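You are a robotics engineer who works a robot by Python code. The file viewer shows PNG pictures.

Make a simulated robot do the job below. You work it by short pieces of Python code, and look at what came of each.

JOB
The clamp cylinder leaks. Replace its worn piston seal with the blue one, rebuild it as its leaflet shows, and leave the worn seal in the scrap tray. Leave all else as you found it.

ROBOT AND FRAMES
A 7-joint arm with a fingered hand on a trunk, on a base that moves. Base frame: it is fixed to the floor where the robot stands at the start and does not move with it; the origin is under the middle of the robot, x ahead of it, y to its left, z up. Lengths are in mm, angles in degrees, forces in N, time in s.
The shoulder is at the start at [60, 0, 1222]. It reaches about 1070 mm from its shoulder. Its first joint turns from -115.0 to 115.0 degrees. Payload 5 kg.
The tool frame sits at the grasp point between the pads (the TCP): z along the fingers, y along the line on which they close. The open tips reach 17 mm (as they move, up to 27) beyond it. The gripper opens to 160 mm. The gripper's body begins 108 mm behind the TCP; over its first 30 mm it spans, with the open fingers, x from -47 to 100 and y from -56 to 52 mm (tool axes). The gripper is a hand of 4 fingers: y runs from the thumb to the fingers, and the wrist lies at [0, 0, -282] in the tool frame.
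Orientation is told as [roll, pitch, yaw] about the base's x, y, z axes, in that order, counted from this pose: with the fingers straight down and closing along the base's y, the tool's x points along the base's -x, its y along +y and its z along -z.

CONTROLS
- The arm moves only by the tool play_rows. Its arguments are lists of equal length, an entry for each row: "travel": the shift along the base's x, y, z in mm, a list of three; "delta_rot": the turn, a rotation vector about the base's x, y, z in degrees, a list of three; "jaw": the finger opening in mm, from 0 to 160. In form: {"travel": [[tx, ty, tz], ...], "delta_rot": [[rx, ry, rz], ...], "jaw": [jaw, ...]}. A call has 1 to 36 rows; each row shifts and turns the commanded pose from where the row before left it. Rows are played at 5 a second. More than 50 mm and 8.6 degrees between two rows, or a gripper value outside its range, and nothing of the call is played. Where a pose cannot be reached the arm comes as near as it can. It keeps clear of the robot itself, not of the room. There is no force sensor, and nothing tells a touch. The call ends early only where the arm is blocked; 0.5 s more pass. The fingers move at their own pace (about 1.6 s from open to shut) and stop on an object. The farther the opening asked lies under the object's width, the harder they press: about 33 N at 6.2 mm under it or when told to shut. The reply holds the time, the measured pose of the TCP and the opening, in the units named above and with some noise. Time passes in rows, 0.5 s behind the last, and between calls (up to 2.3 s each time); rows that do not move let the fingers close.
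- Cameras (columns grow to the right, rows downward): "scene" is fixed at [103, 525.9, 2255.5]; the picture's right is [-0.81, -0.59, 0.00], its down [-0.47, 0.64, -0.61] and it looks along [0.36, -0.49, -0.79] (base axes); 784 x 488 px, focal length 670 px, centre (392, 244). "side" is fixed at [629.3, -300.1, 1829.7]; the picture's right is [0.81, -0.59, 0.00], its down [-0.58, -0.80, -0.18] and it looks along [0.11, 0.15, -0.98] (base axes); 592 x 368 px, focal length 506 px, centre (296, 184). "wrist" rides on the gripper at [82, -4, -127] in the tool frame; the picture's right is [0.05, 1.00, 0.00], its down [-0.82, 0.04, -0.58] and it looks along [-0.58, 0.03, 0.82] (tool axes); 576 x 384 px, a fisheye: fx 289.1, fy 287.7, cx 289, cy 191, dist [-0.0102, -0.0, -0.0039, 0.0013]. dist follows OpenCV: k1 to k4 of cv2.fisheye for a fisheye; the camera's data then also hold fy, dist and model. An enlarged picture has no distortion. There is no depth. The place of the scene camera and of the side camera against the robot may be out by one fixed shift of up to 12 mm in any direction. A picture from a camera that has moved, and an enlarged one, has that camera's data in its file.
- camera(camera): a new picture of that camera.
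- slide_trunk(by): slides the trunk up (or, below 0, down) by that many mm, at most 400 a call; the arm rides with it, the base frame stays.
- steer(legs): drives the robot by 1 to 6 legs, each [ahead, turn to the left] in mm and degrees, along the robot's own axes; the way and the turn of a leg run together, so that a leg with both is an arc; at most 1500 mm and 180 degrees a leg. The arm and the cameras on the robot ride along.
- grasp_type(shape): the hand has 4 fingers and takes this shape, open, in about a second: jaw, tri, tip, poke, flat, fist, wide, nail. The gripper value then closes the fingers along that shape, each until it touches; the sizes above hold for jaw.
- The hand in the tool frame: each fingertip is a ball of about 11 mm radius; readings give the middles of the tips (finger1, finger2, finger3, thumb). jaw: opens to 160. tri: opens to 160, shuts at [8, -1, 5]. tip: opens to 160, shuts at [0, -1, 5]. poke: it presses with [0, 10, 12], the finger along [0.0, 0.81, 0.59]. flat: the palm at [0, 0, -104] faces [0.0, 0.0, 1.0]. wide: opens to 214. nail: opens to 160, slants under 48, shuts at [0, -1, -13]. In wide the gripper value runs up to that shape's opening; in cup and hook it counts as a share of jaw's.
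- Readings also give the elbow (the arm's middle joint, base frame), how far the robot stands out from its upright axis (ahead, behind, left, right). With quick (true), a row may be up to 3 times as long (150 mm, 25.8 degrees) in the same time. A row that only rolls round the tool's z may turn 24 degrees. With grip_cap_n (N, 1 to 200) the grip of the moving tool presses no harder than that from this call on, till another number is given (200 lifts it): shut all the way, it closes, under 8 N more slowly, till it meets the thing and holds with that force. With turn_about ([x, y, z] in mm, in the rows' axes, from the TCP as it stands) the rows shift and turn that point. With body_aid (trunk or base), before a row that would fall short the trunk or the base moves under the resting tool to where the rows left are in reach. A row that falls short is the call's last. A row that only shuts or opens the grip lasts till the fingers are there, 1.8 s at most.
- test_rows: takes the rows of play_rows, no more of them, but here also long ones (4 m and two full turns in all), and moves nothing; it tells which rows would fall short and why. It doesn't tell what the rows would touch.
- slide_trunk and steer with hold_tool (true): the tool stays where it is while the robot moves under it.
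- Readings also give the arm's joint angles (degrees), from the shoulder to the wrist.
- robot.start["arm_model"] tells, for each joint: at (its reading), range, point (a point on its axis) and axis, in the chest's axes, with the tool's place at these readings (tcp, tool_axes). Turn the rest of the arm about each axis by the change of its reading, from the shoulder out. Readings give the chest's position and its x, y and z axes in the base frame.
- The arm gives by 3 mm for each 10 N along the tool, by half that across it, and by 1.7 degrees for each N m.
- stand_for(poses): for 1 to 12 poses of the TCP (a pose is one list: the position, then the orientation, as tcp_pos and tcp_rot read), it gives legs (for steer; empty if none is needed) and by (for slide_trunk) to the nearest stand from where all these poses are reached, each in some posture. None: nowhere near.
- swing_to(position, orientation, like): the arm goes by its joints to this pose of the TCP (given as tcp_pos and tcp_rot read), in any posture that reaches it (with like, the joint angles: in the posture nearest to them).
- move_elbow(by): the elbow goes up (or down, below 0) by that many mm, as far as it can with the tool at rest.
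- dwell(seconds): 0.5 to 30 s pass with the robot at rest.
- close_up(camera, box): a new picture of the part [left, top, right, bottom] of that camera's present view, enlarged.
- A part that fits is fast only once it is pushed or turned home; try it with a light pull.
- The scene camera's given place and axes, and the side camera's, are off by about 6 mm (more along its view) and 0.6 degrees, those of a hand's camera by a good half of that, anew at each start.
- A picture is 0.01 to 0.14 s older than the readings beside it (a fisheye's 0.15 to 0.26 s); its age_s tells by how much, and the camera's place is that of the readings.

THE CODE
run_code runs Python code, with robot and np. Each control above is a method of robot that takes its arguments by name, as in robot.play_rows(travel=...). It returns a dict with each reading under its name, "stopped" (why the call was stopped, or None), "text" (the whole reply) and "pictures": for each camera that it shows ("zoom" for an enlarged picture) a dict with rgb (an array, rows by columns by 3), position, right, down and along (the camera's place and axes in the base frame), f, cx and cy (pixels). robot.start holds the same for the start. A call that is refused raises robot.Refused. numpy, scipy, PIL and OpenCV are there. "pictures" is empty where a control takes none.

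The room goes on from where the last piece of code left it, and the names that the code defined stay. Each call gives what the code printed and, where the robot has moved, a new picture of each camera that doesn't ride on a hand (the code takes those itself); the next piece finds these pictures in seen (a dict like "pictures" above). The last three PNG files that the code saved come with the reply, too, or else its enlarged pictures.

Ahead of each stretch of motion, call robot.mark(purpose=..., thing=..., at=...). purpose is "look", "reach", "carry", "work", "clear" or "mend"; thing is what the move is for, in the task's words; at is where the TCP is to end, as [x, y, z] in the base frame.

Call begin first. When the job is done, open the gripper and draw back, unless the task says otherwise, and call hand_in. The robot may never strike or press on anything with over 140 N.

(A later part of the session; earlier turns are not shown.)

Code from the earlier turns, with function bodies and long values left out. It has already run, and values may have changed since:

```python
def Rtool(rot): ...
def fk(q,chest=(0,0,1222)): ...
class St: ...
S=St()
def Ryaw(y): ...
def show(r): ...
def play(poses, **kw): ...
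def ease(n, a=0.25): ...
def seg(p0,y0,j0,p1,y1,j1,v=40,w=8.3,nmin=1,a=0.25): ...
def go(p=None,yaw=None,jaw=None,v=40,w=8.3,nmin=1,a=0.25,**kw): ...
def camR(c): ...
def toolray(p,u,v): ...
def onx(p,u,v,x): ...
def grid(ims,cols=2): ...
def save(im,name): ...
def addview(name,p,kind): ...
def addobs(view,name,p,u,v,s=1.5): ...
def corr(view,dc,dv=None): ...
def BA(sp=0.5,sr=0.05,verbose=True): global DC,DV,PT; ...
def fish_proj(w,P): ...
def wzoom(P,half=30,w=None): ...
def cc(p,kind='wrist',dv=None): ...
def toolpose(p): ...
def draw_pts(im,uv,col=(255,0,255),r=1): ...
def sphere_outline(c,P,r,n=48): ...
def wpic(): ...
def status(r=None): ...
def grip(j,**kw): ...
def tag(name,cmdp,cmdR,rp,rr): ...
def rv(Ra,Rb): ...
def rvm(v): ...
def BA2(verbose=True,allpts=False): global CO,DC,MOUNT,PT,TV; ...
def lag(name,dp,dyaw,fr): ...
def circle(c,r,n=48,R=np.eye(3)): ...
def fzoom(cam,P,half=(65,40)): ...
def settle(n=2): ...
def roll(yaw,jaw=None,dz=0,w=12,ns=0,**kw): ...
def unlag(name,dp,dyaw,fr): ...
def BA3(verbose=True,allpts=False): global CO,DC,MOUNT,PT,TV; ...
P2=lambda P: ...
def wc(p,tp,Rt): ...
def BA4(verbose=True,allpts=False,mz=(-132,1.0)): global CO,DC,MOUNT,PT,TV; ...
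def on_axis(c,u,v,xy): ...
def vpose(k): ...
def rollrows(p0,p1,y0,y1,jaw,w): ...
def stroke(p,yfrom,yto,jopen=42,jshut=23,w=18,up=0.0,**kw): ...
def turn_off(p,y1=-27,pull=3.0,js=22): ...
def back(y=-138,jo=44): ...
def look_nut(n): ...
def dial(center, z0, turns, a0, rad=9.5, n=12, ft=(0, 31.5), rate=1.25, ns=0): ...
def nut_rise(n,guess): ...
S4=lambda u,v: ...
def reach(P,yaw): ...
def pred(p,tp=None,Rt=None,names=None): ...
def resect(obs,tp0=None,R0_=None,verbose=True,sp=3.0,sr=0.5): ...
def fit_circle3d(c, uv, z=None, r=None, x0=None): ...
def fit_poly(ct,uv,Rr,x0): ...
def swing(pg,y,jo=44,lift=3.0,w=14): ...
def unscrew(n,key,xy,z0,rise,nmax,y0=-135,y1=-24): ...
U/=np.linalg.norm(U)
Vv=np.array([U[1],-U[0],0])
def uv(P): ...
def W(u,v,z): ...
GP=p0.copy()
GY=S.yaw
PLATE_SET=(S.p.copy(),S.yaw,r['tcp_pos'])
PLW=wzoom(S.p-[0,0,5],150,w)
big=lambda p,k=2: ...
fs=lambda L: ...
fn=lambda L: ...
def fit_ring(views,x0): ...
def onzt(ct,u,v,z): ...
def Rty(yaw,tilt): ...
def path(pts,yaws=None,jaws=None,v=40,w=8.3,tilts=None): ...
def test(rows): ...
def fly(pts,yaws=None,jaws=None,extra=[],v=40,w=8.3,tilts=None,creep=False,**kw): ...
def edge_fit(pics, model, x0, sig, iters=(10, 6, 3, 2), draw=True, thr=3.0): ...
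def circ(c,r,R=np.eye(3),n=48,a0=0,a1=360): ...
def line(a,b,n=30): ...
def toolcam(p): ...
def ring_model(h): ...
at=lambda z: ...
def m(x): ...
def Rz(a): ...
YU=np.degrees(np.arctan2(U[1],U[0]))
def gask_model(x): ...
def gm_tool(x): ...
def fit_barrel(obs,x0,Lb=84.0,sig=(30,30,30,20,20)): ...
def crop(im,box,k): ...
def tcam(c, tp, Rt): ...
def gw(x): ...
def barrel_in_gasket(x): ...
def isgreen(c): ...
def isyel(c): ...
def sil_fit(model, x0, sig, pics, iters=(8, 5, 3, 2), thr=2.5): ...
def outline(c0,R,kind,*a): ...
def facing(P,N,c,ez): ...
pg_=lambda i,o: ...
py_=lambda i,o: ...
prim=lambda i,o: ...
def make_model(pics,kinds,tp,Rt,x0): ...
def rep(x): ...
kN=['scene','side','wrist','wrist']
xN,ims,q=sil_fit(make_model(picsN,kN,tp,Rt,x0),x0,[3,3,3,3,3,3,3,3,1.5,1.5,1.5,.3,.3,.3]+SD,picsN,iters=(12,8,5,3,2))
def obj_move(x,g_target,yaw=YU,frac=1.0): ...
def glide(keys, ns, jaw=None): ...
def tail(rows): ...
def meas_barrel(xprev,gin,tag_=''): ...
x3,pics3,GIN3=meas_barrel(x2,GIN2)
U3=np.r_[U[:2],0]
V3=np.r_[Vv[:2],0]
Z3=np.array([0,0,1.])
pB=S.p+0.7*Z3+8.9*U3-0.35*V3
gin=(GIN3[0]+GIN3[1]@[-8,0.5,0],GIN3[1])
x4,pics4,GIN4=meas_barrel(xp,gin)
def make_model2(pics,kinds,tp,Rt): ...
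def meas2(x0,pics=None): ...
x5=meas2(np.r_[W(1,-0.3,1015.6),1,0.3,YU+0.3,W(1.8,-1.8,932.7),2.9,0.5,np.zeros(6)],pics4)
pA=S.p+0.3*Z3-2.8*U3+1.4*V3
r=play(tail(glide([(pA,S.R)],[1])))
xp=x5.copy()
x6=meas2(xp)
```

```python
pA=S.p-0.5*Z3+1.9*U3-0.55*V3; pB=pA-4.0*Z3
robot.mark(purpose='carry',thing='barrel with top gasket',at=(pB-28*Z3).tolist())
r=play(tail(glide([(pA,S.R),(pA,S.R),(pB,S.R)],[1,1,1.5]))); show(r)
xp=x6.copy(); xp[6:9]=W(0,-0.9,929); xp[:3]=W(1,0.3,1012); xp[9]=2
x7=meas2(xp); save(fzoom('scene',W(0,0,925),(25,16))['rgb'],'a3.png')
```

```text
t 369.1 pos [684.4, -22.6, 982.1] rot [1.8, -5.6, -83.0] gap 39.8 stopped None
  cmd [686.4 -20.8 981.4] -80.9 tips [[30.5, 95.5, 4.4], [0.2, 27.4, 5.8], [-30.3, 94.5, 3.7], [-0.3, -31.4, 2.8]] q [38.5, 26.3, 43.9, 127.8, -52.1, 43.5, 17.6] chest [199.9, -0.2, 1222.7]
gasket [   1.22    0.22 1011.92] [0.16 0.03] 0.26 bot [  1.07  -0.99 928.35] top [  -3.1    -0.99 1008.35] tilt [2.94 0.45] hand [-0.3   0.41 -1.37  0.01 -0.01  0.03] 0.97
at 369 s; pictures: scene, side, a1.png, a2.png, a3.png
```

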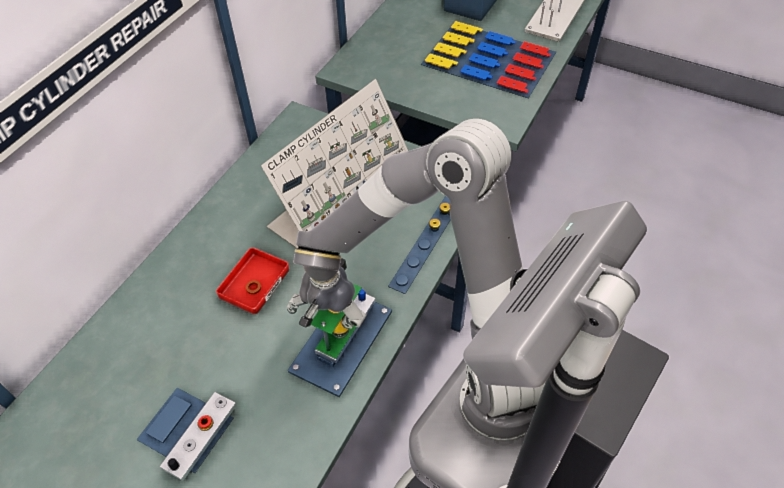

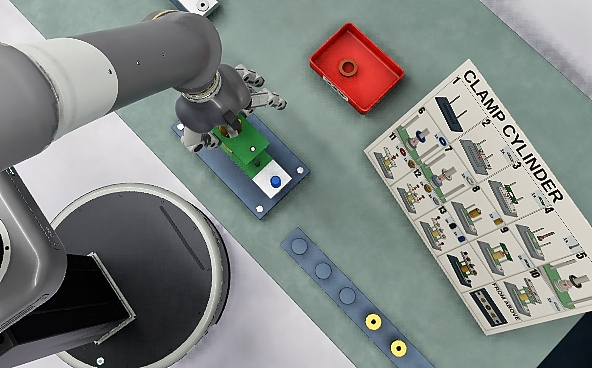

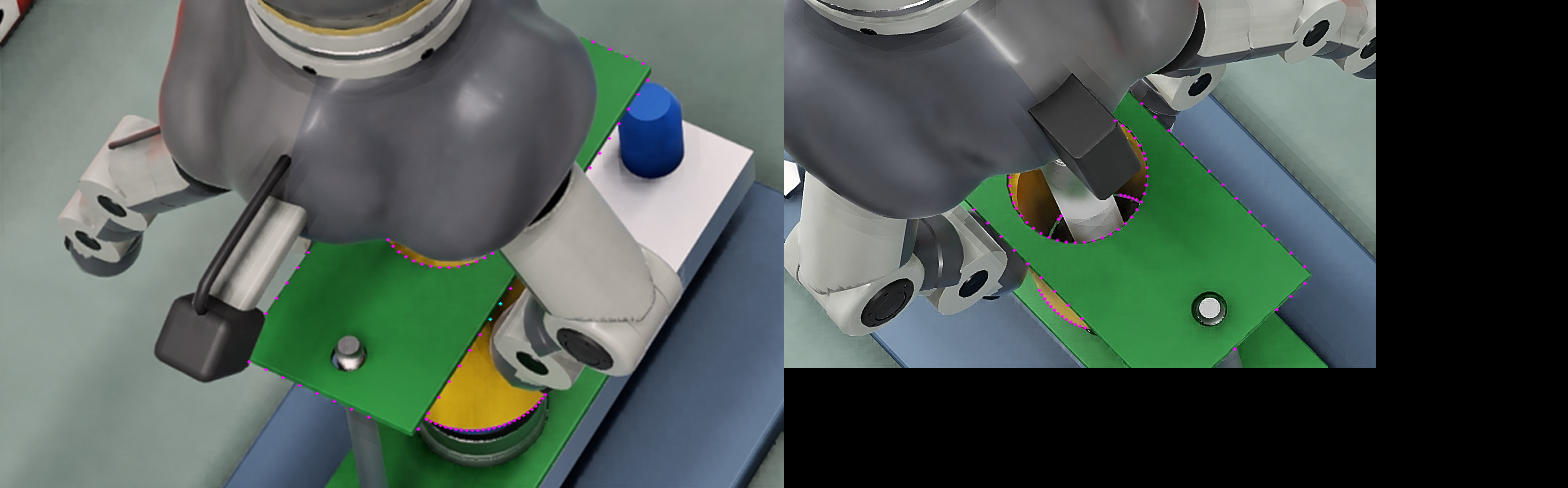

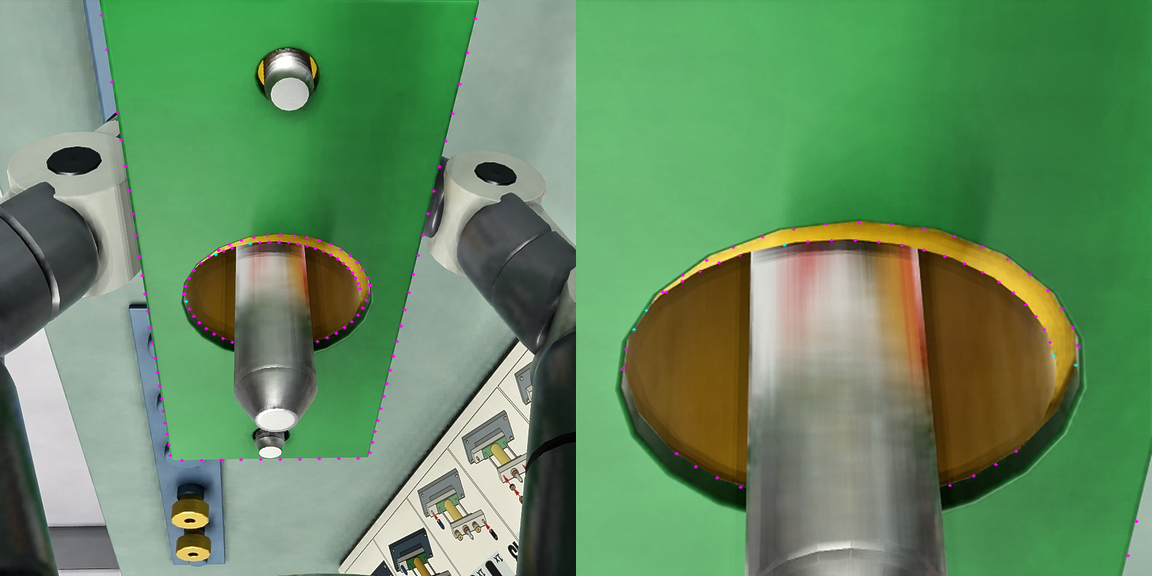

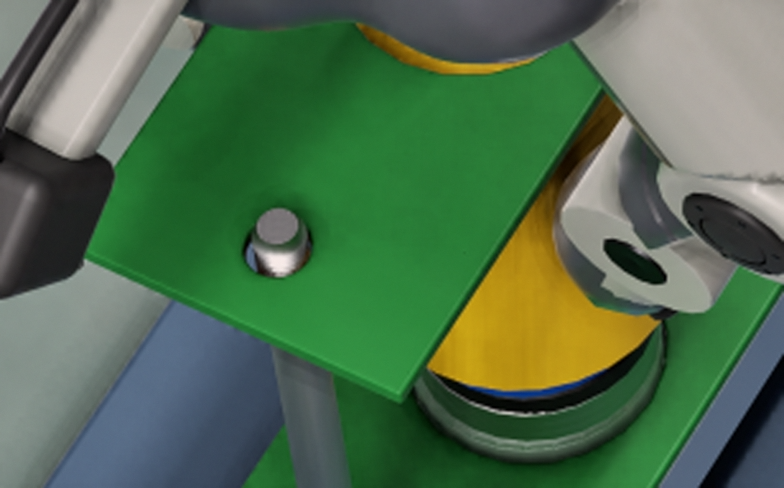

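```python
pA=S.p-6*Z3+1.5*U3+0.2*V3; pB=pA-14*Z3+0.2*U3
r=play(tail(glide([(pA,S.R),(pB,S.R)],[2,3.5]))); show(r)
xp=x7.copy(); xp[6:9]=W(0.5,-0.8,908.4); xp[:3]=W(1,0.3,991.5); xp[9]=0.7
x8=meas2(xp); save(fzoom('scene',W(0,0,910),(25,16))['rgb'],'a3.png')
```

```text
t 371.2 pos [685.9, -22.0, 960.5] rot [1.8, -5.6, -83.0] gap 39.8 stopped None
  cmd [686.4 -19.1 961.4] -80.9 tips [[30.5, 95.5, 4.4], [0.2, 27.4, 5.8], [-30.3, 94.5, 3.7], [-0.3, -31.4, 2.8]] q [35.8, 28.7, 41.0, 128.0, -54.9, 41.1, 21.5] chest [199.8, -0.1, 1222.7]
gasket [  4.07   1.34 996.46] [ 2.61 -3.45] 0.64 bot [  0.4   -0.56 908.39] top [ -0.69   0.03 988.48] tilt [0.7  0.53] hand [-0.47  0.11 -0.36  0.   -0.   -0.  ] 0.91
at 371 s; pictures: scene, side, a1.png, a2.png, a3.png
```

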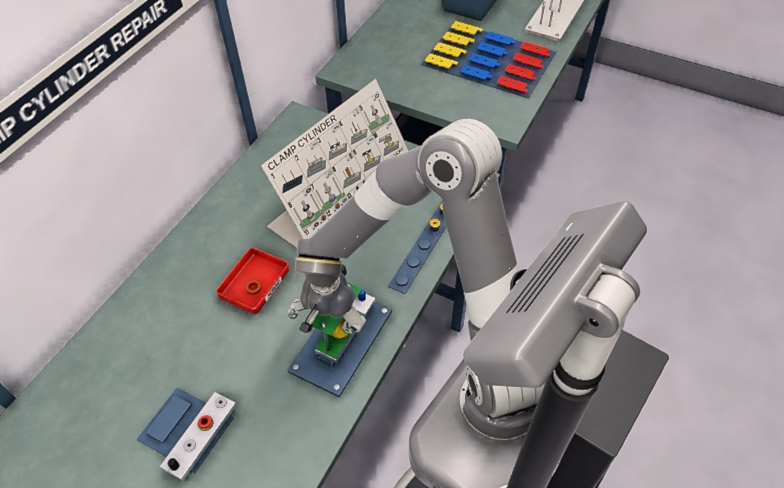

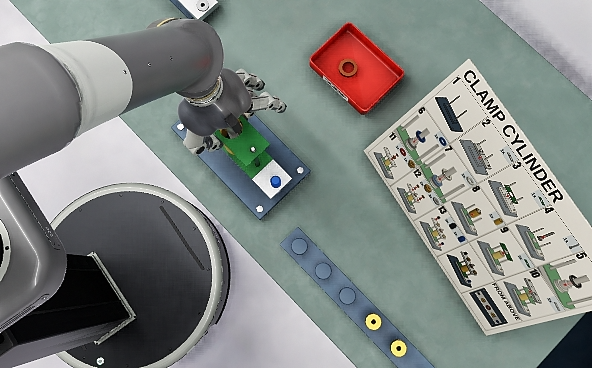

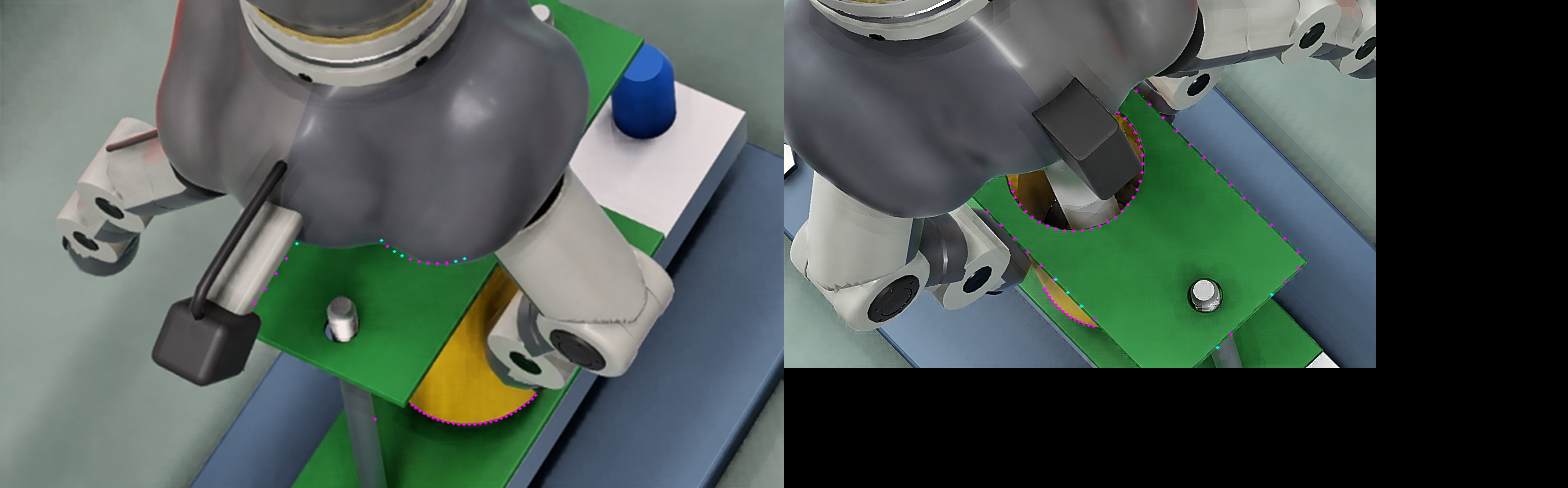

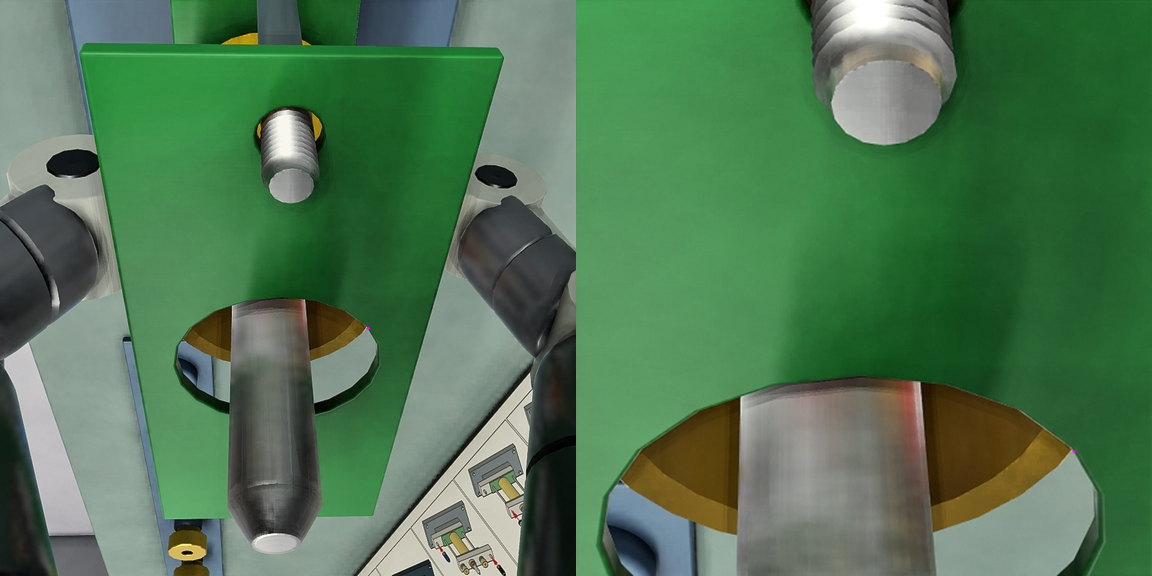

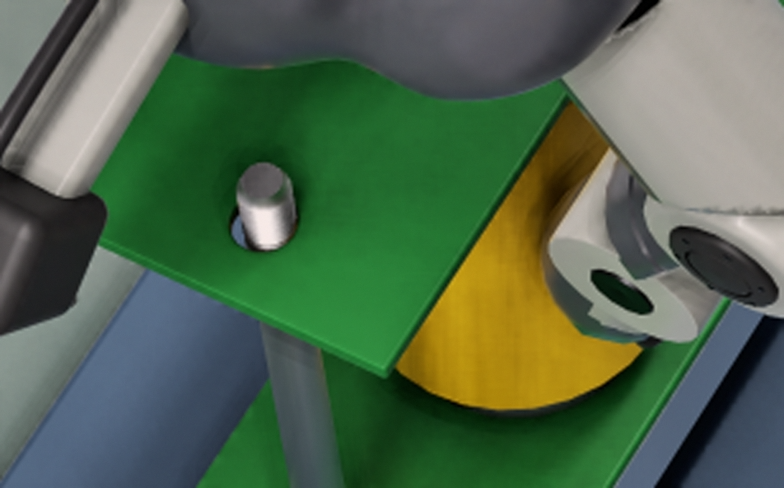

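```python
pB=S.p-8.6*Z3
r=play(tail(glide([(pB,S.R)],[3]))); show(r)
xp=x8.copy(); xp[6:9]=W(0.3,-0.6,900.7); xp[:3]=W(1.2,0.3,1006); xp[3:6]=[0,0,YU+0.2]
w=wpic()
pics=[fzoom('scene',W(0,0,965),(55,38)),fzoom('side',W(0,0,985),(50,31)),wzoom(W(20,0,1006),130,w),wzoom(W(55,0,1006),50,w)]
x9=meas2(xp,pics); save(fzoom('scene',W(0,0,905),(25,16))['rgb'],'a3.png')
```

```text
t 372.8 pos [684.5, -20.7, 952.3] rot [1.8, -5.6, -83.0] gap 39.8 stopped None
  cmd [686.4 -19.1 952.8] -80.9 tips [[30.5, 95.5, 4.4], [0.2, 27.4, 5.8], [-30.3, 94.5, 3.7], [-0.3, -31.4, 2.8]] q [34.7, 29.7, 39.7, 128.0, -56.1, 40.1, 23.1] chest [199.8, -0.1, 1222.7]
gasket [   1.12    0.48 1006.19] [-0.11  0.07] 0.07 bot [  0.54  -0.55 900.37] top [ -0.22   0.32 980.46] tilt [0.44 0.7 ] hand [-1.33  0.93 -0.03  0.03 -0.    0.03] 1.0
at 373 s; pictures: scene, side, a1.png, a2.png, a3.png
```

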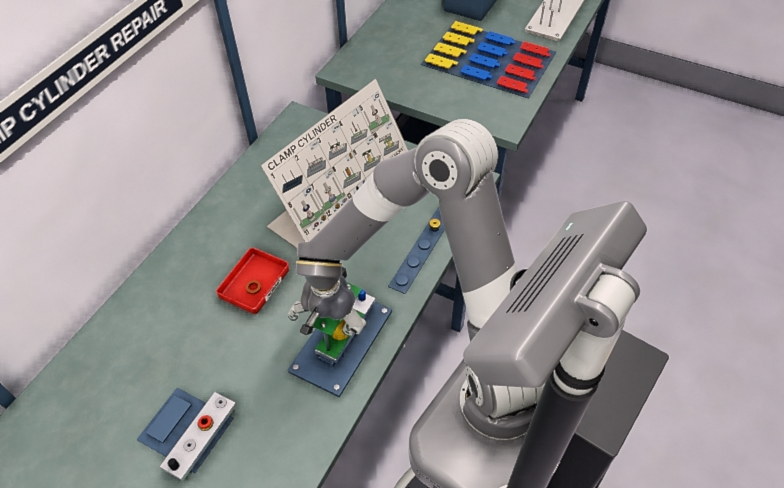

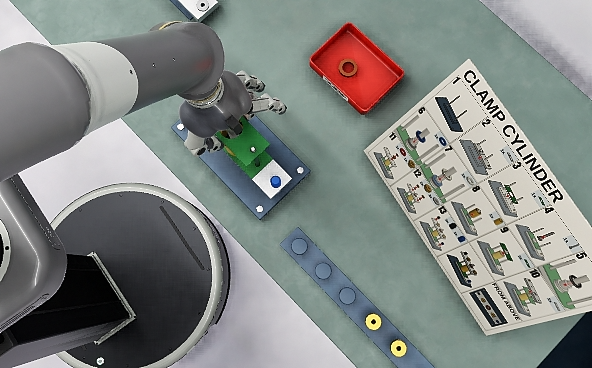

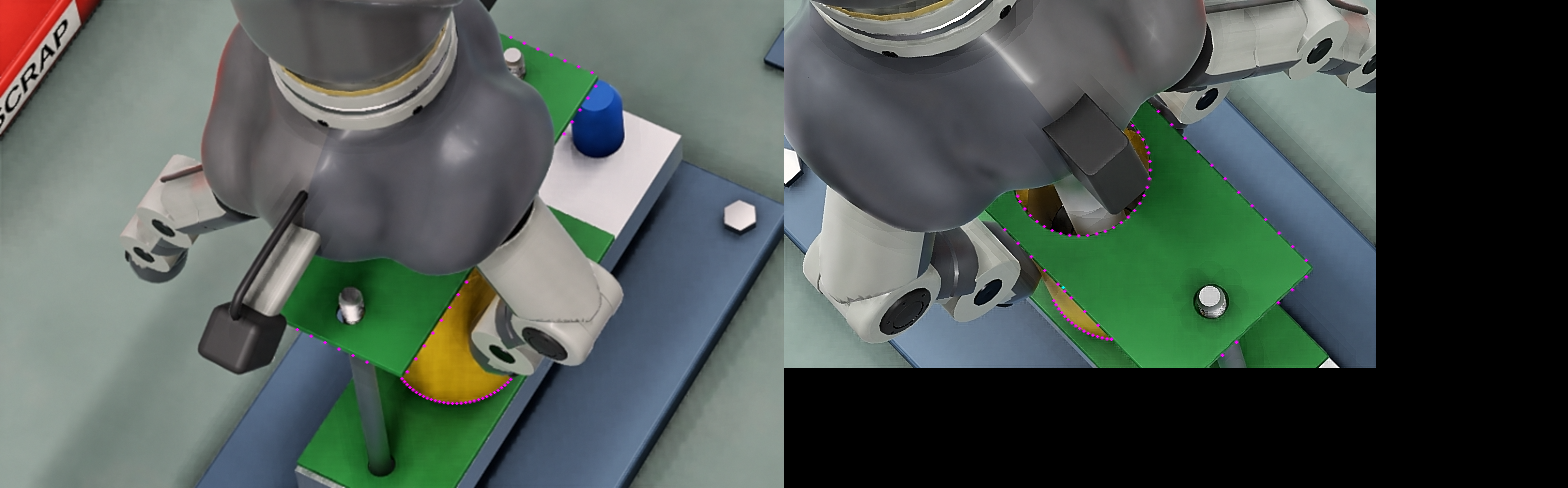

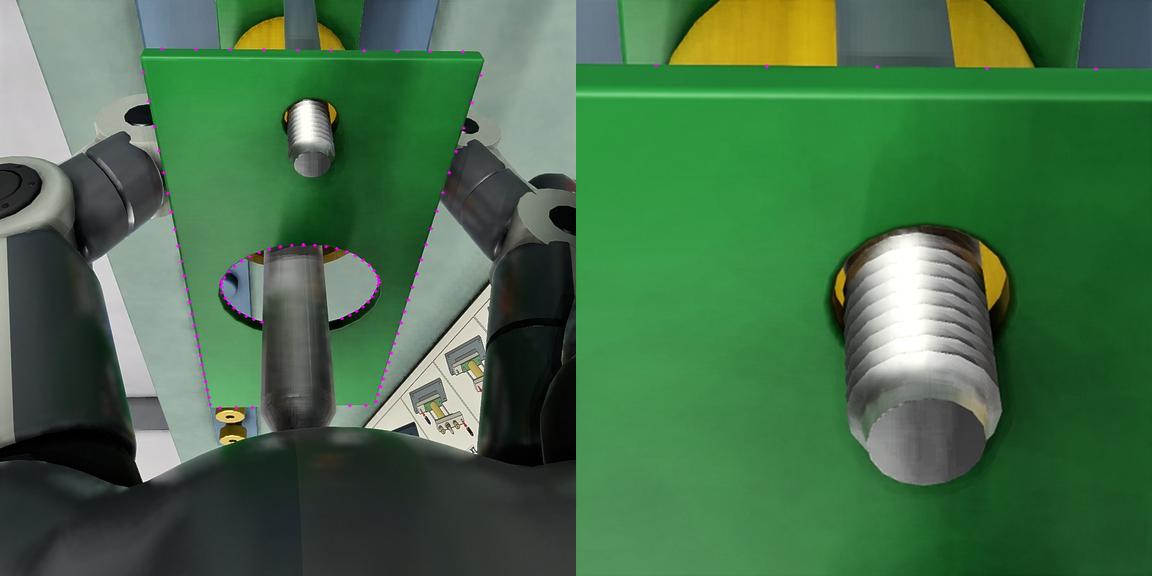

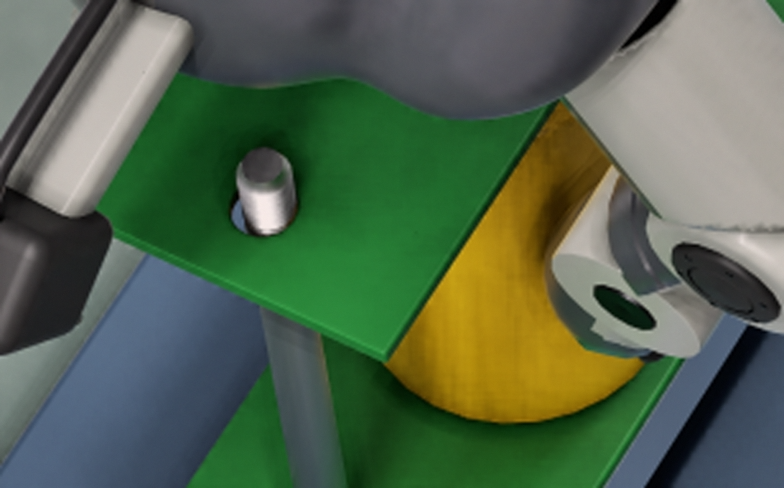

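```python
robot.mark(purpose='clear',thing='barrel',at=S.p.tolist())
r=play([(S.p,S.R,74)])
GK=W(1.9,1.9,1009.5)
robot.mark(purpose='reach',thing='top gasket',at=GK.tolist())
r=play(tail(glide([(GK,Ryaw(GY))],[4],jaw=72))); S.yaw=GY; S.tilt=0; show(r)
w=status(); p=wzoom(S.p+[0,0,-3],110,w); c=toolcam(p)
def gask_tool(x):
    R=rvm([x[3],x[4],0])@Rz(x[5]); ez=R[:,2]; c0=x[:3]; D=xN[14:]
    parts=[outline(c0,R,'rect',D[1]/2,D[2]/2),outline(c0,R,'circ',D[3],-1,48)]
    P,N,T=[np.concatenate([q_[i] for q_ in parts]) for i in range(3)]
    fa=facing(P,N,c,np.array([0,0,1.])); return [c],[(0,P+np.outer(fa,ez)*D[0],N,T,pg_)]
xk,ims,q=sil_fit(gask_tool,np.array([0,-1.3,3.5,0,0,0.]),[3,3,3,1,1,2],[p],iters=(10,6,3,2)); print(xk.round(2),q)
save(grid([ims[0],fzoom('scene',W(0,0,970),(55,38))],2),'a1.png')
```

```text
t 376.2 pos [686.5, -32.0, 1007.9] rot [0.1, -0.2, -81.4] gap 71.9 stopped None
  cmd [ 687.2  -30.9 1009.5] -80.9 tips [[29.4, 125.2, -15.0], [0.7, 46.0, 6.3], [-30.4, 124.2, -15.0], [-0.2, -48.6, 4.1]] q [49.0, 26.2, 51.0, 124.7, -43.7, 49.2, 1.4] chest [199.7, -0.2, 1222.6]
  cam-derived tcp [ 686.9  -32.2 1009.9] rot [  0.2   -0.3  -81.45] minus cmd [-0.3 -1.4  0.4]
[ 0.41 -0.54  3.18 -0.01  0.29 -0.05] 0.99
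at 376 s; pictures: scene, side, a1.png
```

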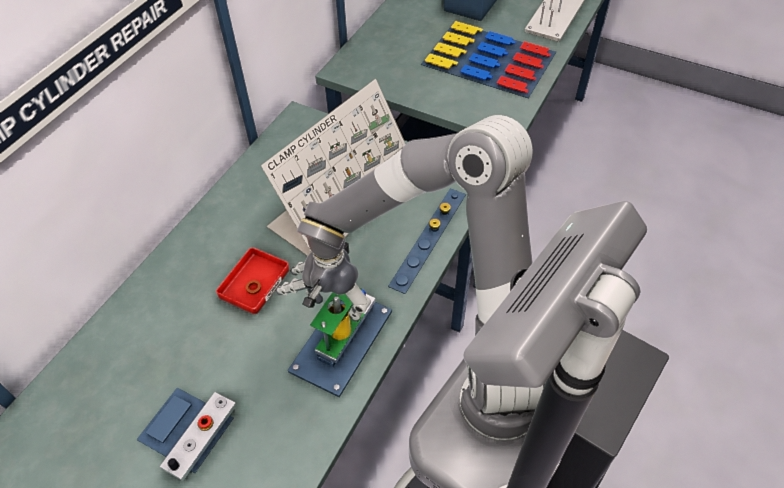

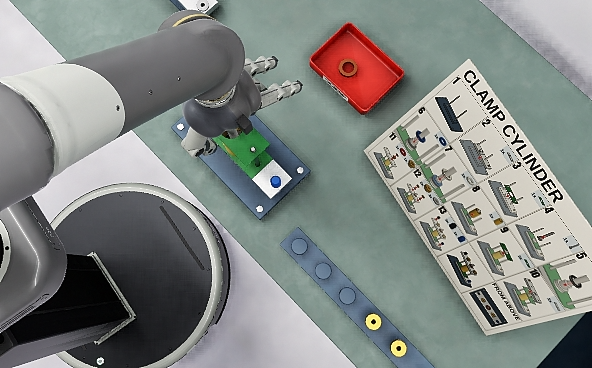

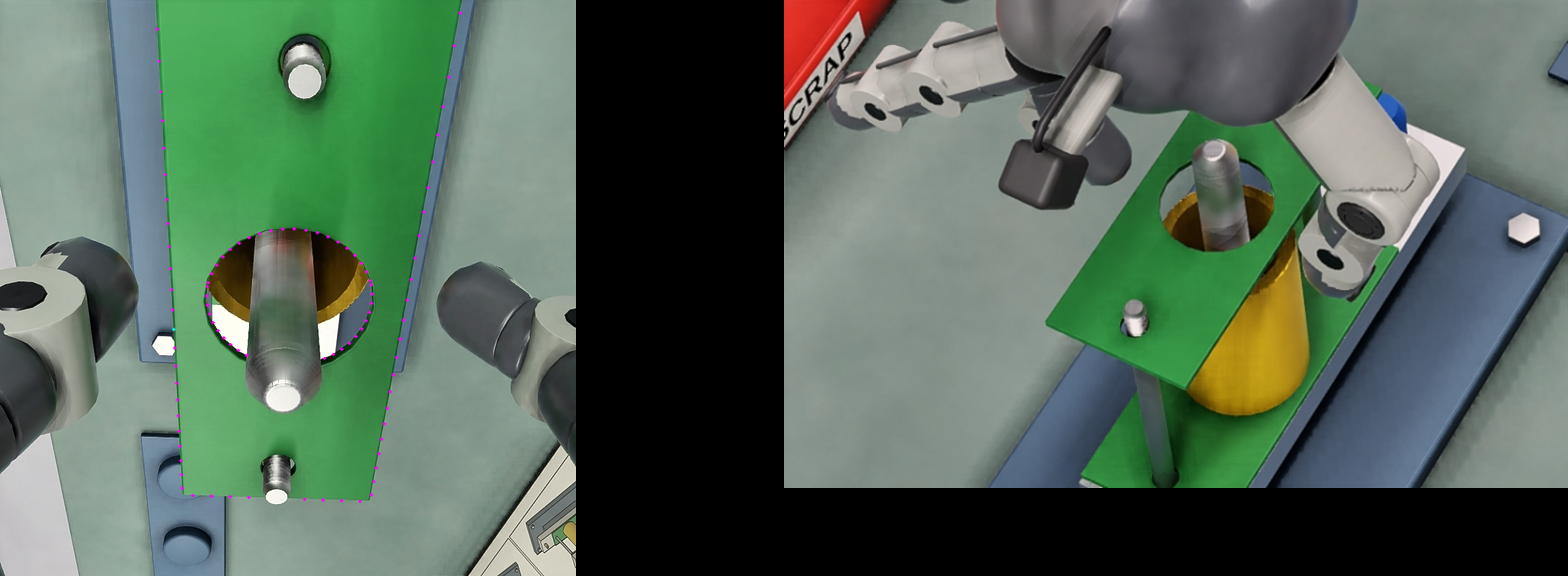

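```python
r=play([(S.p,S.R,62),(S.p,S.R,45),(S.p,S.R,45)],grip_cap_n=5); show(r)
pA=S.p-1.4*U3+0.15*V3+0.4*Z3; pB=pA-5*Z3
robot.mark(purpose='carry',thing='top gasket',at=(pA-23.5*Z3).tolist())
r=play(tail(glide([(pA,S.R),(pA,S.R),(pB,S.R)],[1,0.5,1.5]))); show(r)
def meas_gask(x0):
    w=wpic(); tp,Rt=toolpose(w); g=x0[:3]; D=xN[14:]
    pics=[fzoom('scene',g+[0,0,-15],(55,38)),fzoom('side',g+[0,0,-10],(50,31)),wzoom(g,110,w)]; sel={}
    def model(x):
        R=rvm([x[3],x[4],0])@Rz(x[5]); ez=R[:,2]; c0=x[:3]
        cams=[cc(pics[0],'scene'),cc(pics[1],'side'),wc(pics[2],tp+x[6:9],rvm(x[9:12])@Rt)]
        parts=[outline(c0,R,'rect',D[1]/2,D[2]/2),outline(c0,R,'circ',D[3],-1,48)]
        P,N,T=[np.concatenate([q_[i] for q_ in parts]) for i in range(3)]
        return cams,[(k,P-np.outer(sel.setdefault(k,facing(P,N,c,ez)),ez)*D[0],N,T,pg_) for k,c in enumerate(cams)]
    x,ims,q=sil_fit(model,np.r_[x0[:6],np.zeros(6)],[3,3,3,3,3,3,1.5,1.5,1.5,.15,.15,.15],pics,iters=(14,8,5,3,2))
    print('gasket',uv(x[:3]).round(2),x[3:5].round(2),(x[5]-YU).round(2),'hand',x[6:].round(2),q)
    save(grid(ims[:2],2),'a1.png'); save(ims[2],'a2.png'); return x
xg=meas_gask(np.r_[W(0,0,1001.6),0,0,YU])
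```

```text
t 377.9 pos [686.5, -31.9, 1007.6] rot [0.1, -0.2, -81.4] gap 51.7 stopped None
  cmd [ 687.2  -30.9 1009.5] -80.9 tips [[30.2, 111.9, -5.2], [0.1, 35.8, 6.3], [-30.3, 108.2, -1.6], [0.2, -38.7, 4.1]] q [49.0, 26.2, 51.0, 124.7, -43.8, 49.2, 1.4] chest [199.7, -0.1, 1222.6]
t 379.5 pos [687.0, -31.9, 1005.4] rot [0.1, -0.2, -81.4] gap 51.7 stopped None
  cmd [ 687.6  -32.2 1004.9] -80.9 tips [[30.1, 101.1, 0.9], [0.1, 35.8, 6.3], [-30.1, 109.1, -2.1], [0.2, -38.7, 4.1]] q [48.5, 26.7, 50.4, 124.7, -44.2, 48.7, 2.0] chest [199.7, -0.1, 1222.6]
gasket [   0.33    0.99 1001.91] [0.96 0.12] -0.06 hand [ 0.52  0.8  -1.48  0.    0.01 -0.  ] 0.98
at 380 s; pictures: scene, side, a1.png, a2.png
```

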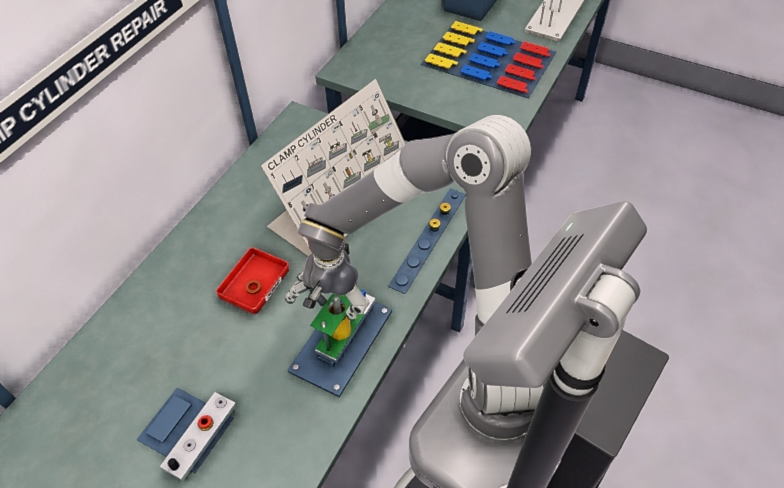

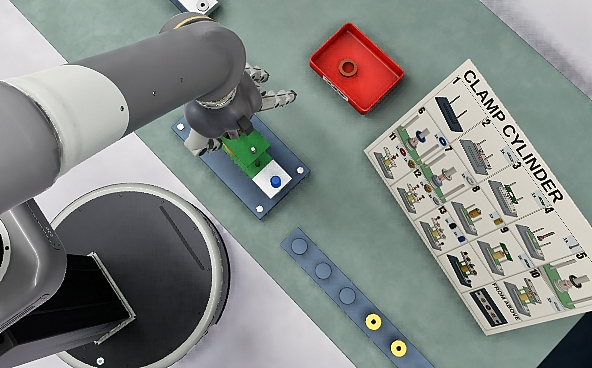

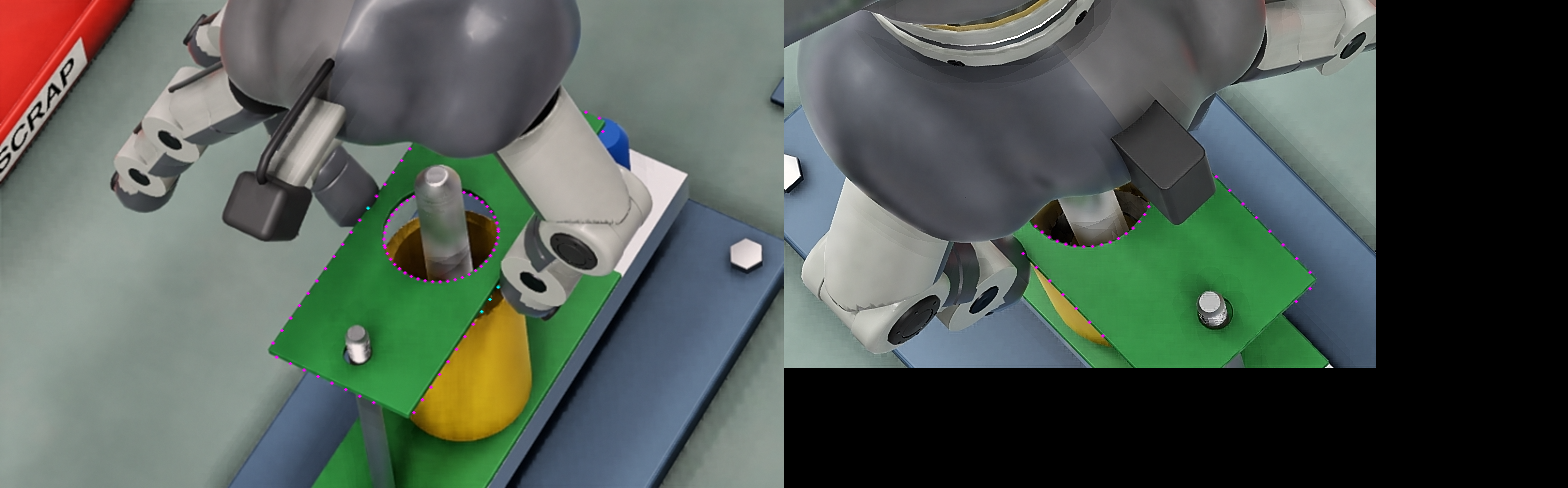

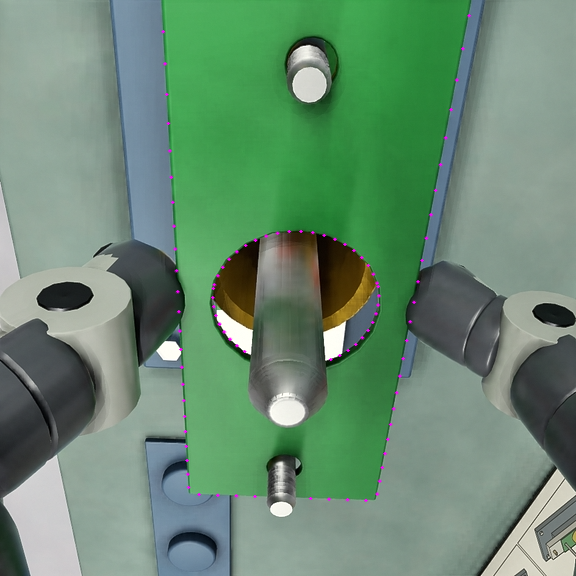

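```python
pA=S.p-1.0*V3-0.3*U3-4*Z3; pB=pA-15*Z3
r=play(tail(glide([(pA,S.R),(pB,S.R)],[1.5,3]))); show(r)
xg=meas_gask(np.r_[W(0,0,983.2),0,0,YU])
```

```text
t 381.5 pos [684.4, -33.0, 987.5] rot [0.1, -0.2, -81.4] gap 51.7 stopped None
  cmd [686.6 -32.7 985.9] -80.9 tips [[30.1, 101.1, 0.9], [0.1, 35.8, 6.3], [-30.1, 109.1, -2.1], [0.2, -38.7, 4.1]] q [46.5, 28.5, 48.0, 125.4, -46.1, 46.0, 4.8] chest [199.8, -0.1, 1222.6]
gasket [  0.    -0.83 983.59] [ 0.35 -0.  ] -0.1 hand [-0.21 -0.29 -1.41 -0.01  0.01 -0.09] 0.99
at 382 s; pictures: scene, side, a1.png, a2.png
```

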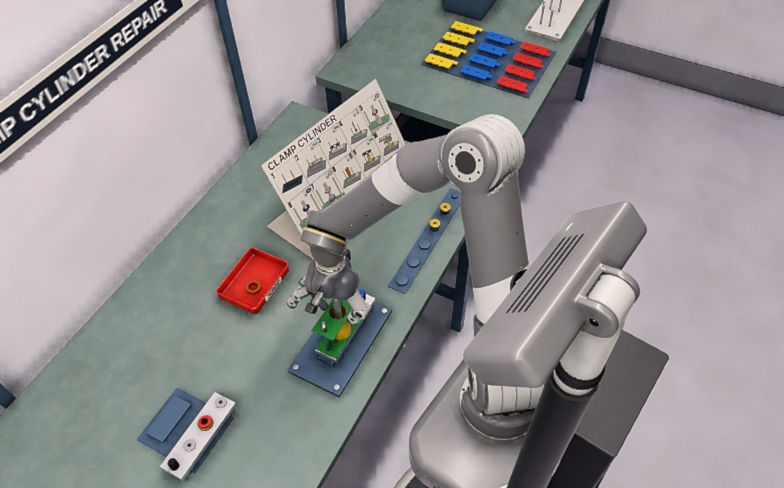

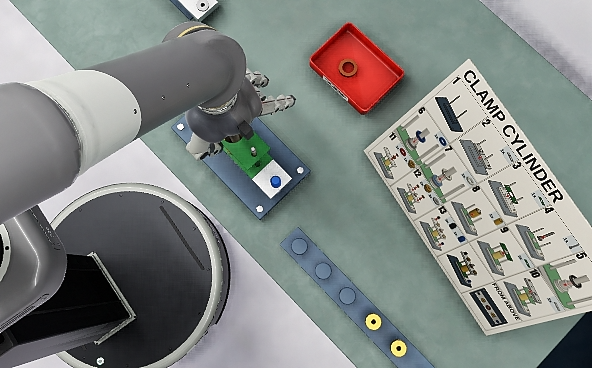

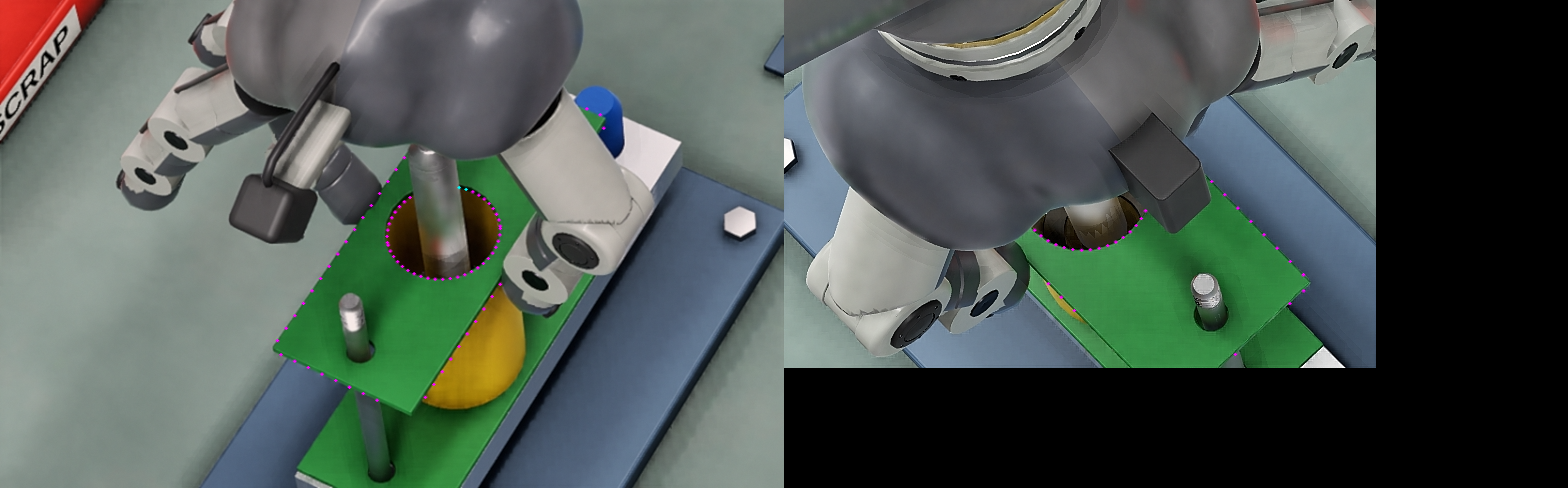

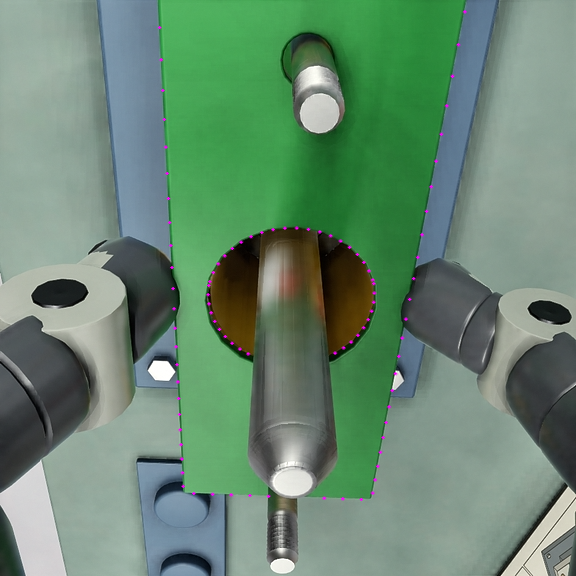

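```python
robot.mark(purpose='clear',thing='top gasket',at=S.p.tolist())
r=robot.grasp_type(shape='jaw'); S.jaw=160; show(r)
xg=meas_gask(np.r_[W(0,-0.8,983.2),0,0,YU])
print(PLATE_SET, GP, uv(GP), uv(PLATE_SET[0]))
pp=fzoom('scene',np.array([785,312,880.]),(60,45)); pq=fzoom('side',np.array([790,250,880.]),(50,31))
save(grid([pp,pq],2),'a3.png')
for n in ['tp_FL','tp_FR','tp_NL','tp_NR','black']: print(n,uv(PT[n]).round(1))
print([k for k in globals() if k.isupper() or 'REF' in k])
```

```text
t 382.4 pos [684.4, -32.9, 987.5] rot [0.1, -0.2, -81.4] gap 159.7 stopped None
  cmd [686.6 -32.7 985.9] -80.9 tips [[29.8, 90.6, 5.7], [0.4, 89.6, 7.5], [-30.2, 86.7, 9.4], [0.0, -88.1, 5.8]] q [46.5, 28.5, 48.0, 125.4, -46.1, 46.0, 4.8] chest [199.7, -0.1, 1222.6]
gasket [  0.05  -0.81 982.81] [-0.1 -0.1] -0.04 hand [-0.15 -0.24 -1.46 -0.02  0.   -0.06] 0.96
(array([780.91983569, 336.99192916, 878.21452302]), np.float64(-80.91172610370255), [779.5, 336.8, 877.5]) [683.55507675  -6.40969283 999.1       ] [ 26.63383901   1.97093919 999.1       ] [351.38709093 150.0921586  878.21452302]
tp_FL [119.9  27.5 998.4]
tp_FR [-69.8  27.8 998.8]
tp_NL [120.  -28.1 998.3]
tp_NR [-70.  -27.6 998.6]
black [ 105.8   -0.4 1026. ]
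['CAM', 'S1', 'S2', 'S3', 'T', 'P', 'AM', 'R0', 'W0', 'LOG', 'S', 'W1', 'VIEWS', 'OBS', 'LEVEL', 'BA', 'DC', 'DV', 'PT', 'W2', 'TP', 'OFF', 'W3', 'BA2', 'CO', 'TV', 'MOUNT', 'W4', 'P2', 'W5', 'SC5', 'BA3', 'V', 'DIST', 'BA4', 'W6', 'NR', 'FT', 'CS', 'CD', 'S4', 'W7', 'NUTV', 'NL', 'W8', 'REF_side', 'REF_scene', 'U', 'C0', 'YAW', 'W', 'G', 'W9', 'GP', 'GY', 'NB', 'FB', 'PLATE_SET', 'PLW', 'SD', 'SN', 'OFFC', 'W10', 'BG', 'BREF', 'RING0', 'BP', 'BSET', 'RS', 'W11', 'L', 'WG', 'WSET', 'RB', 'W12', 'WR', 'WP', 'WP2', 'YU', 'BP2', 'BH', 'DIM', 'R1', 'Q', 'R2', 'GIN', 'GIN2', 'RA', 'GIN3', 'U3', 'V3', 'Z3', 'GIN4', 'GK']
at 382 s; pictures: scene, side, a1.png, a2.png, a3.png
```

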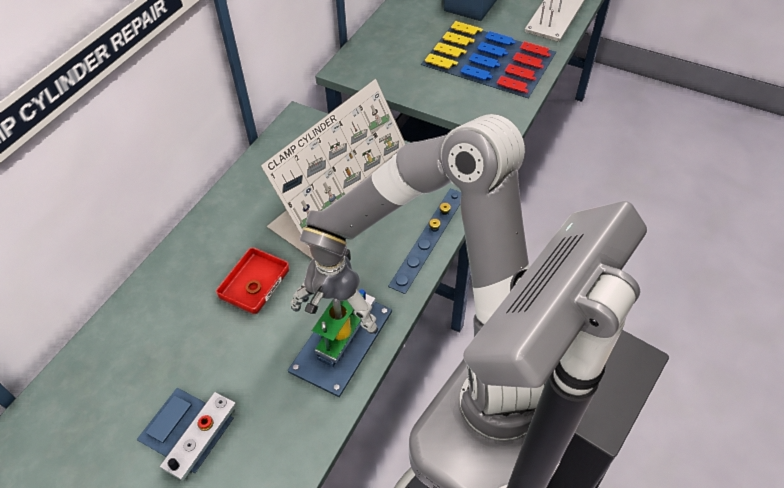

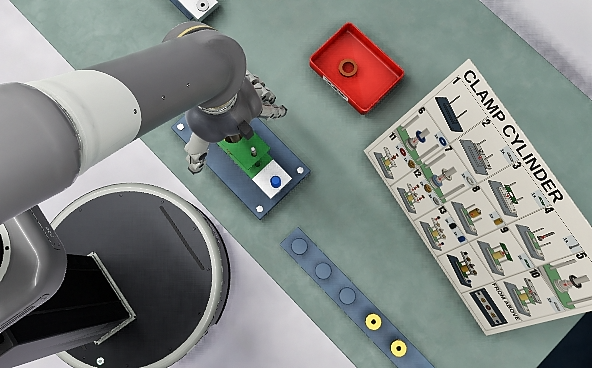

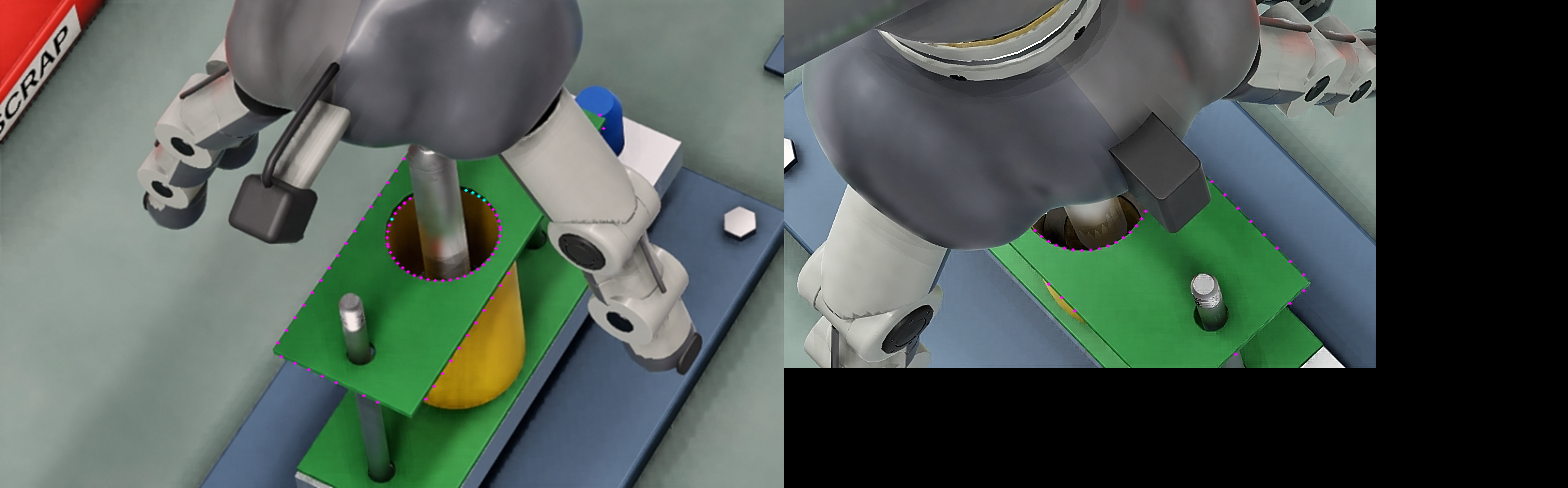

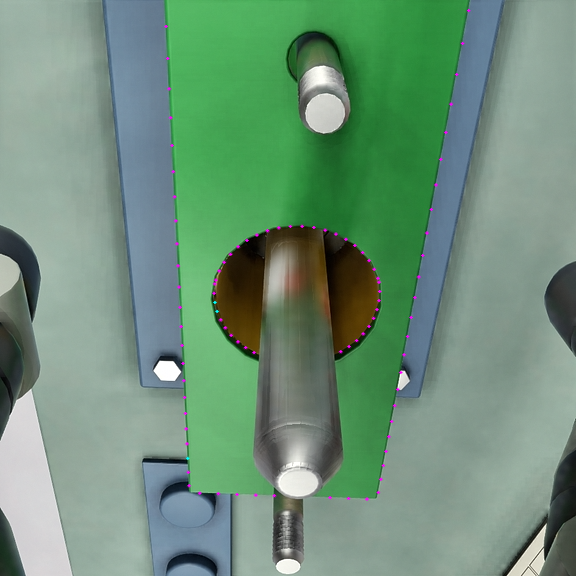

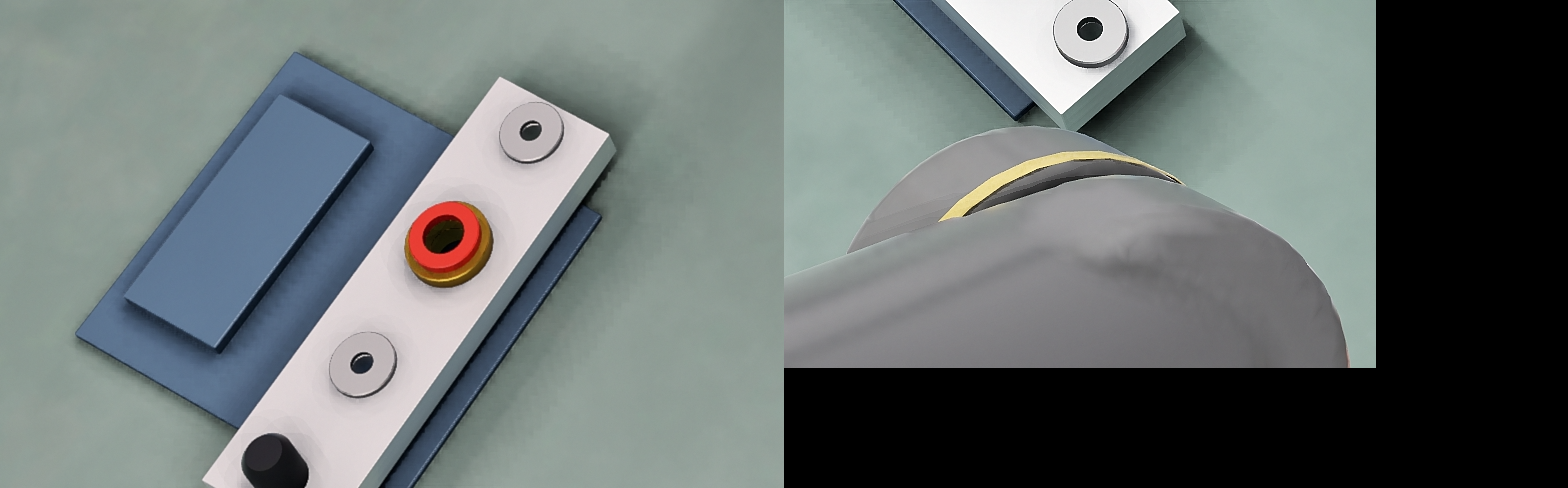

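```python
PP=PLATE_SET[0]+[0,0,1.0]
robot.mark(purpose='reach',thing='top plate',at=PP.tolist())
r=fly([W(15,3,1030),W(200,85,1015),PP+[0,0,60],PP],jaws=[150,95,72,72],v=[25,40,40,15],creep=True)
w=status(); p=wzoom(S.p+[0,0,0],130,w); c=toolcam(p)
save(grid([p,fzoom('scene',S.p+[0,0,0],(65,45))],2),'a1.png'); save(w['rgb'],'a2.png')
print(type(PLW))
```

```text
t 386.6 pos [779.3, 336.4, 876.8] rot [0.0, -0.1, -81.5] gap 71.8 stopped None
  cmd [780.9 337.  879.2] -80.9 tips [[29.2, 46.7, 7.7], [0.0, 47.2, 6.8], [-29.5, 45.0, 6.3], [-0.7, -48.4, 3.6]] q [-7.5, 59.4, 37.9, 86.5, -59.5, 58.1, 37.2] chest [200.7, 0.2, 1222.0]
  cam-derived tcp [780.6 335.5 878.6] rot [  0.02  -0.22 -81.42] minus cmd [-0.3 -1.5 -0.6]
<class 'dict'>
at 387 s; pictures: scene, side, a1.png, a2.png
```

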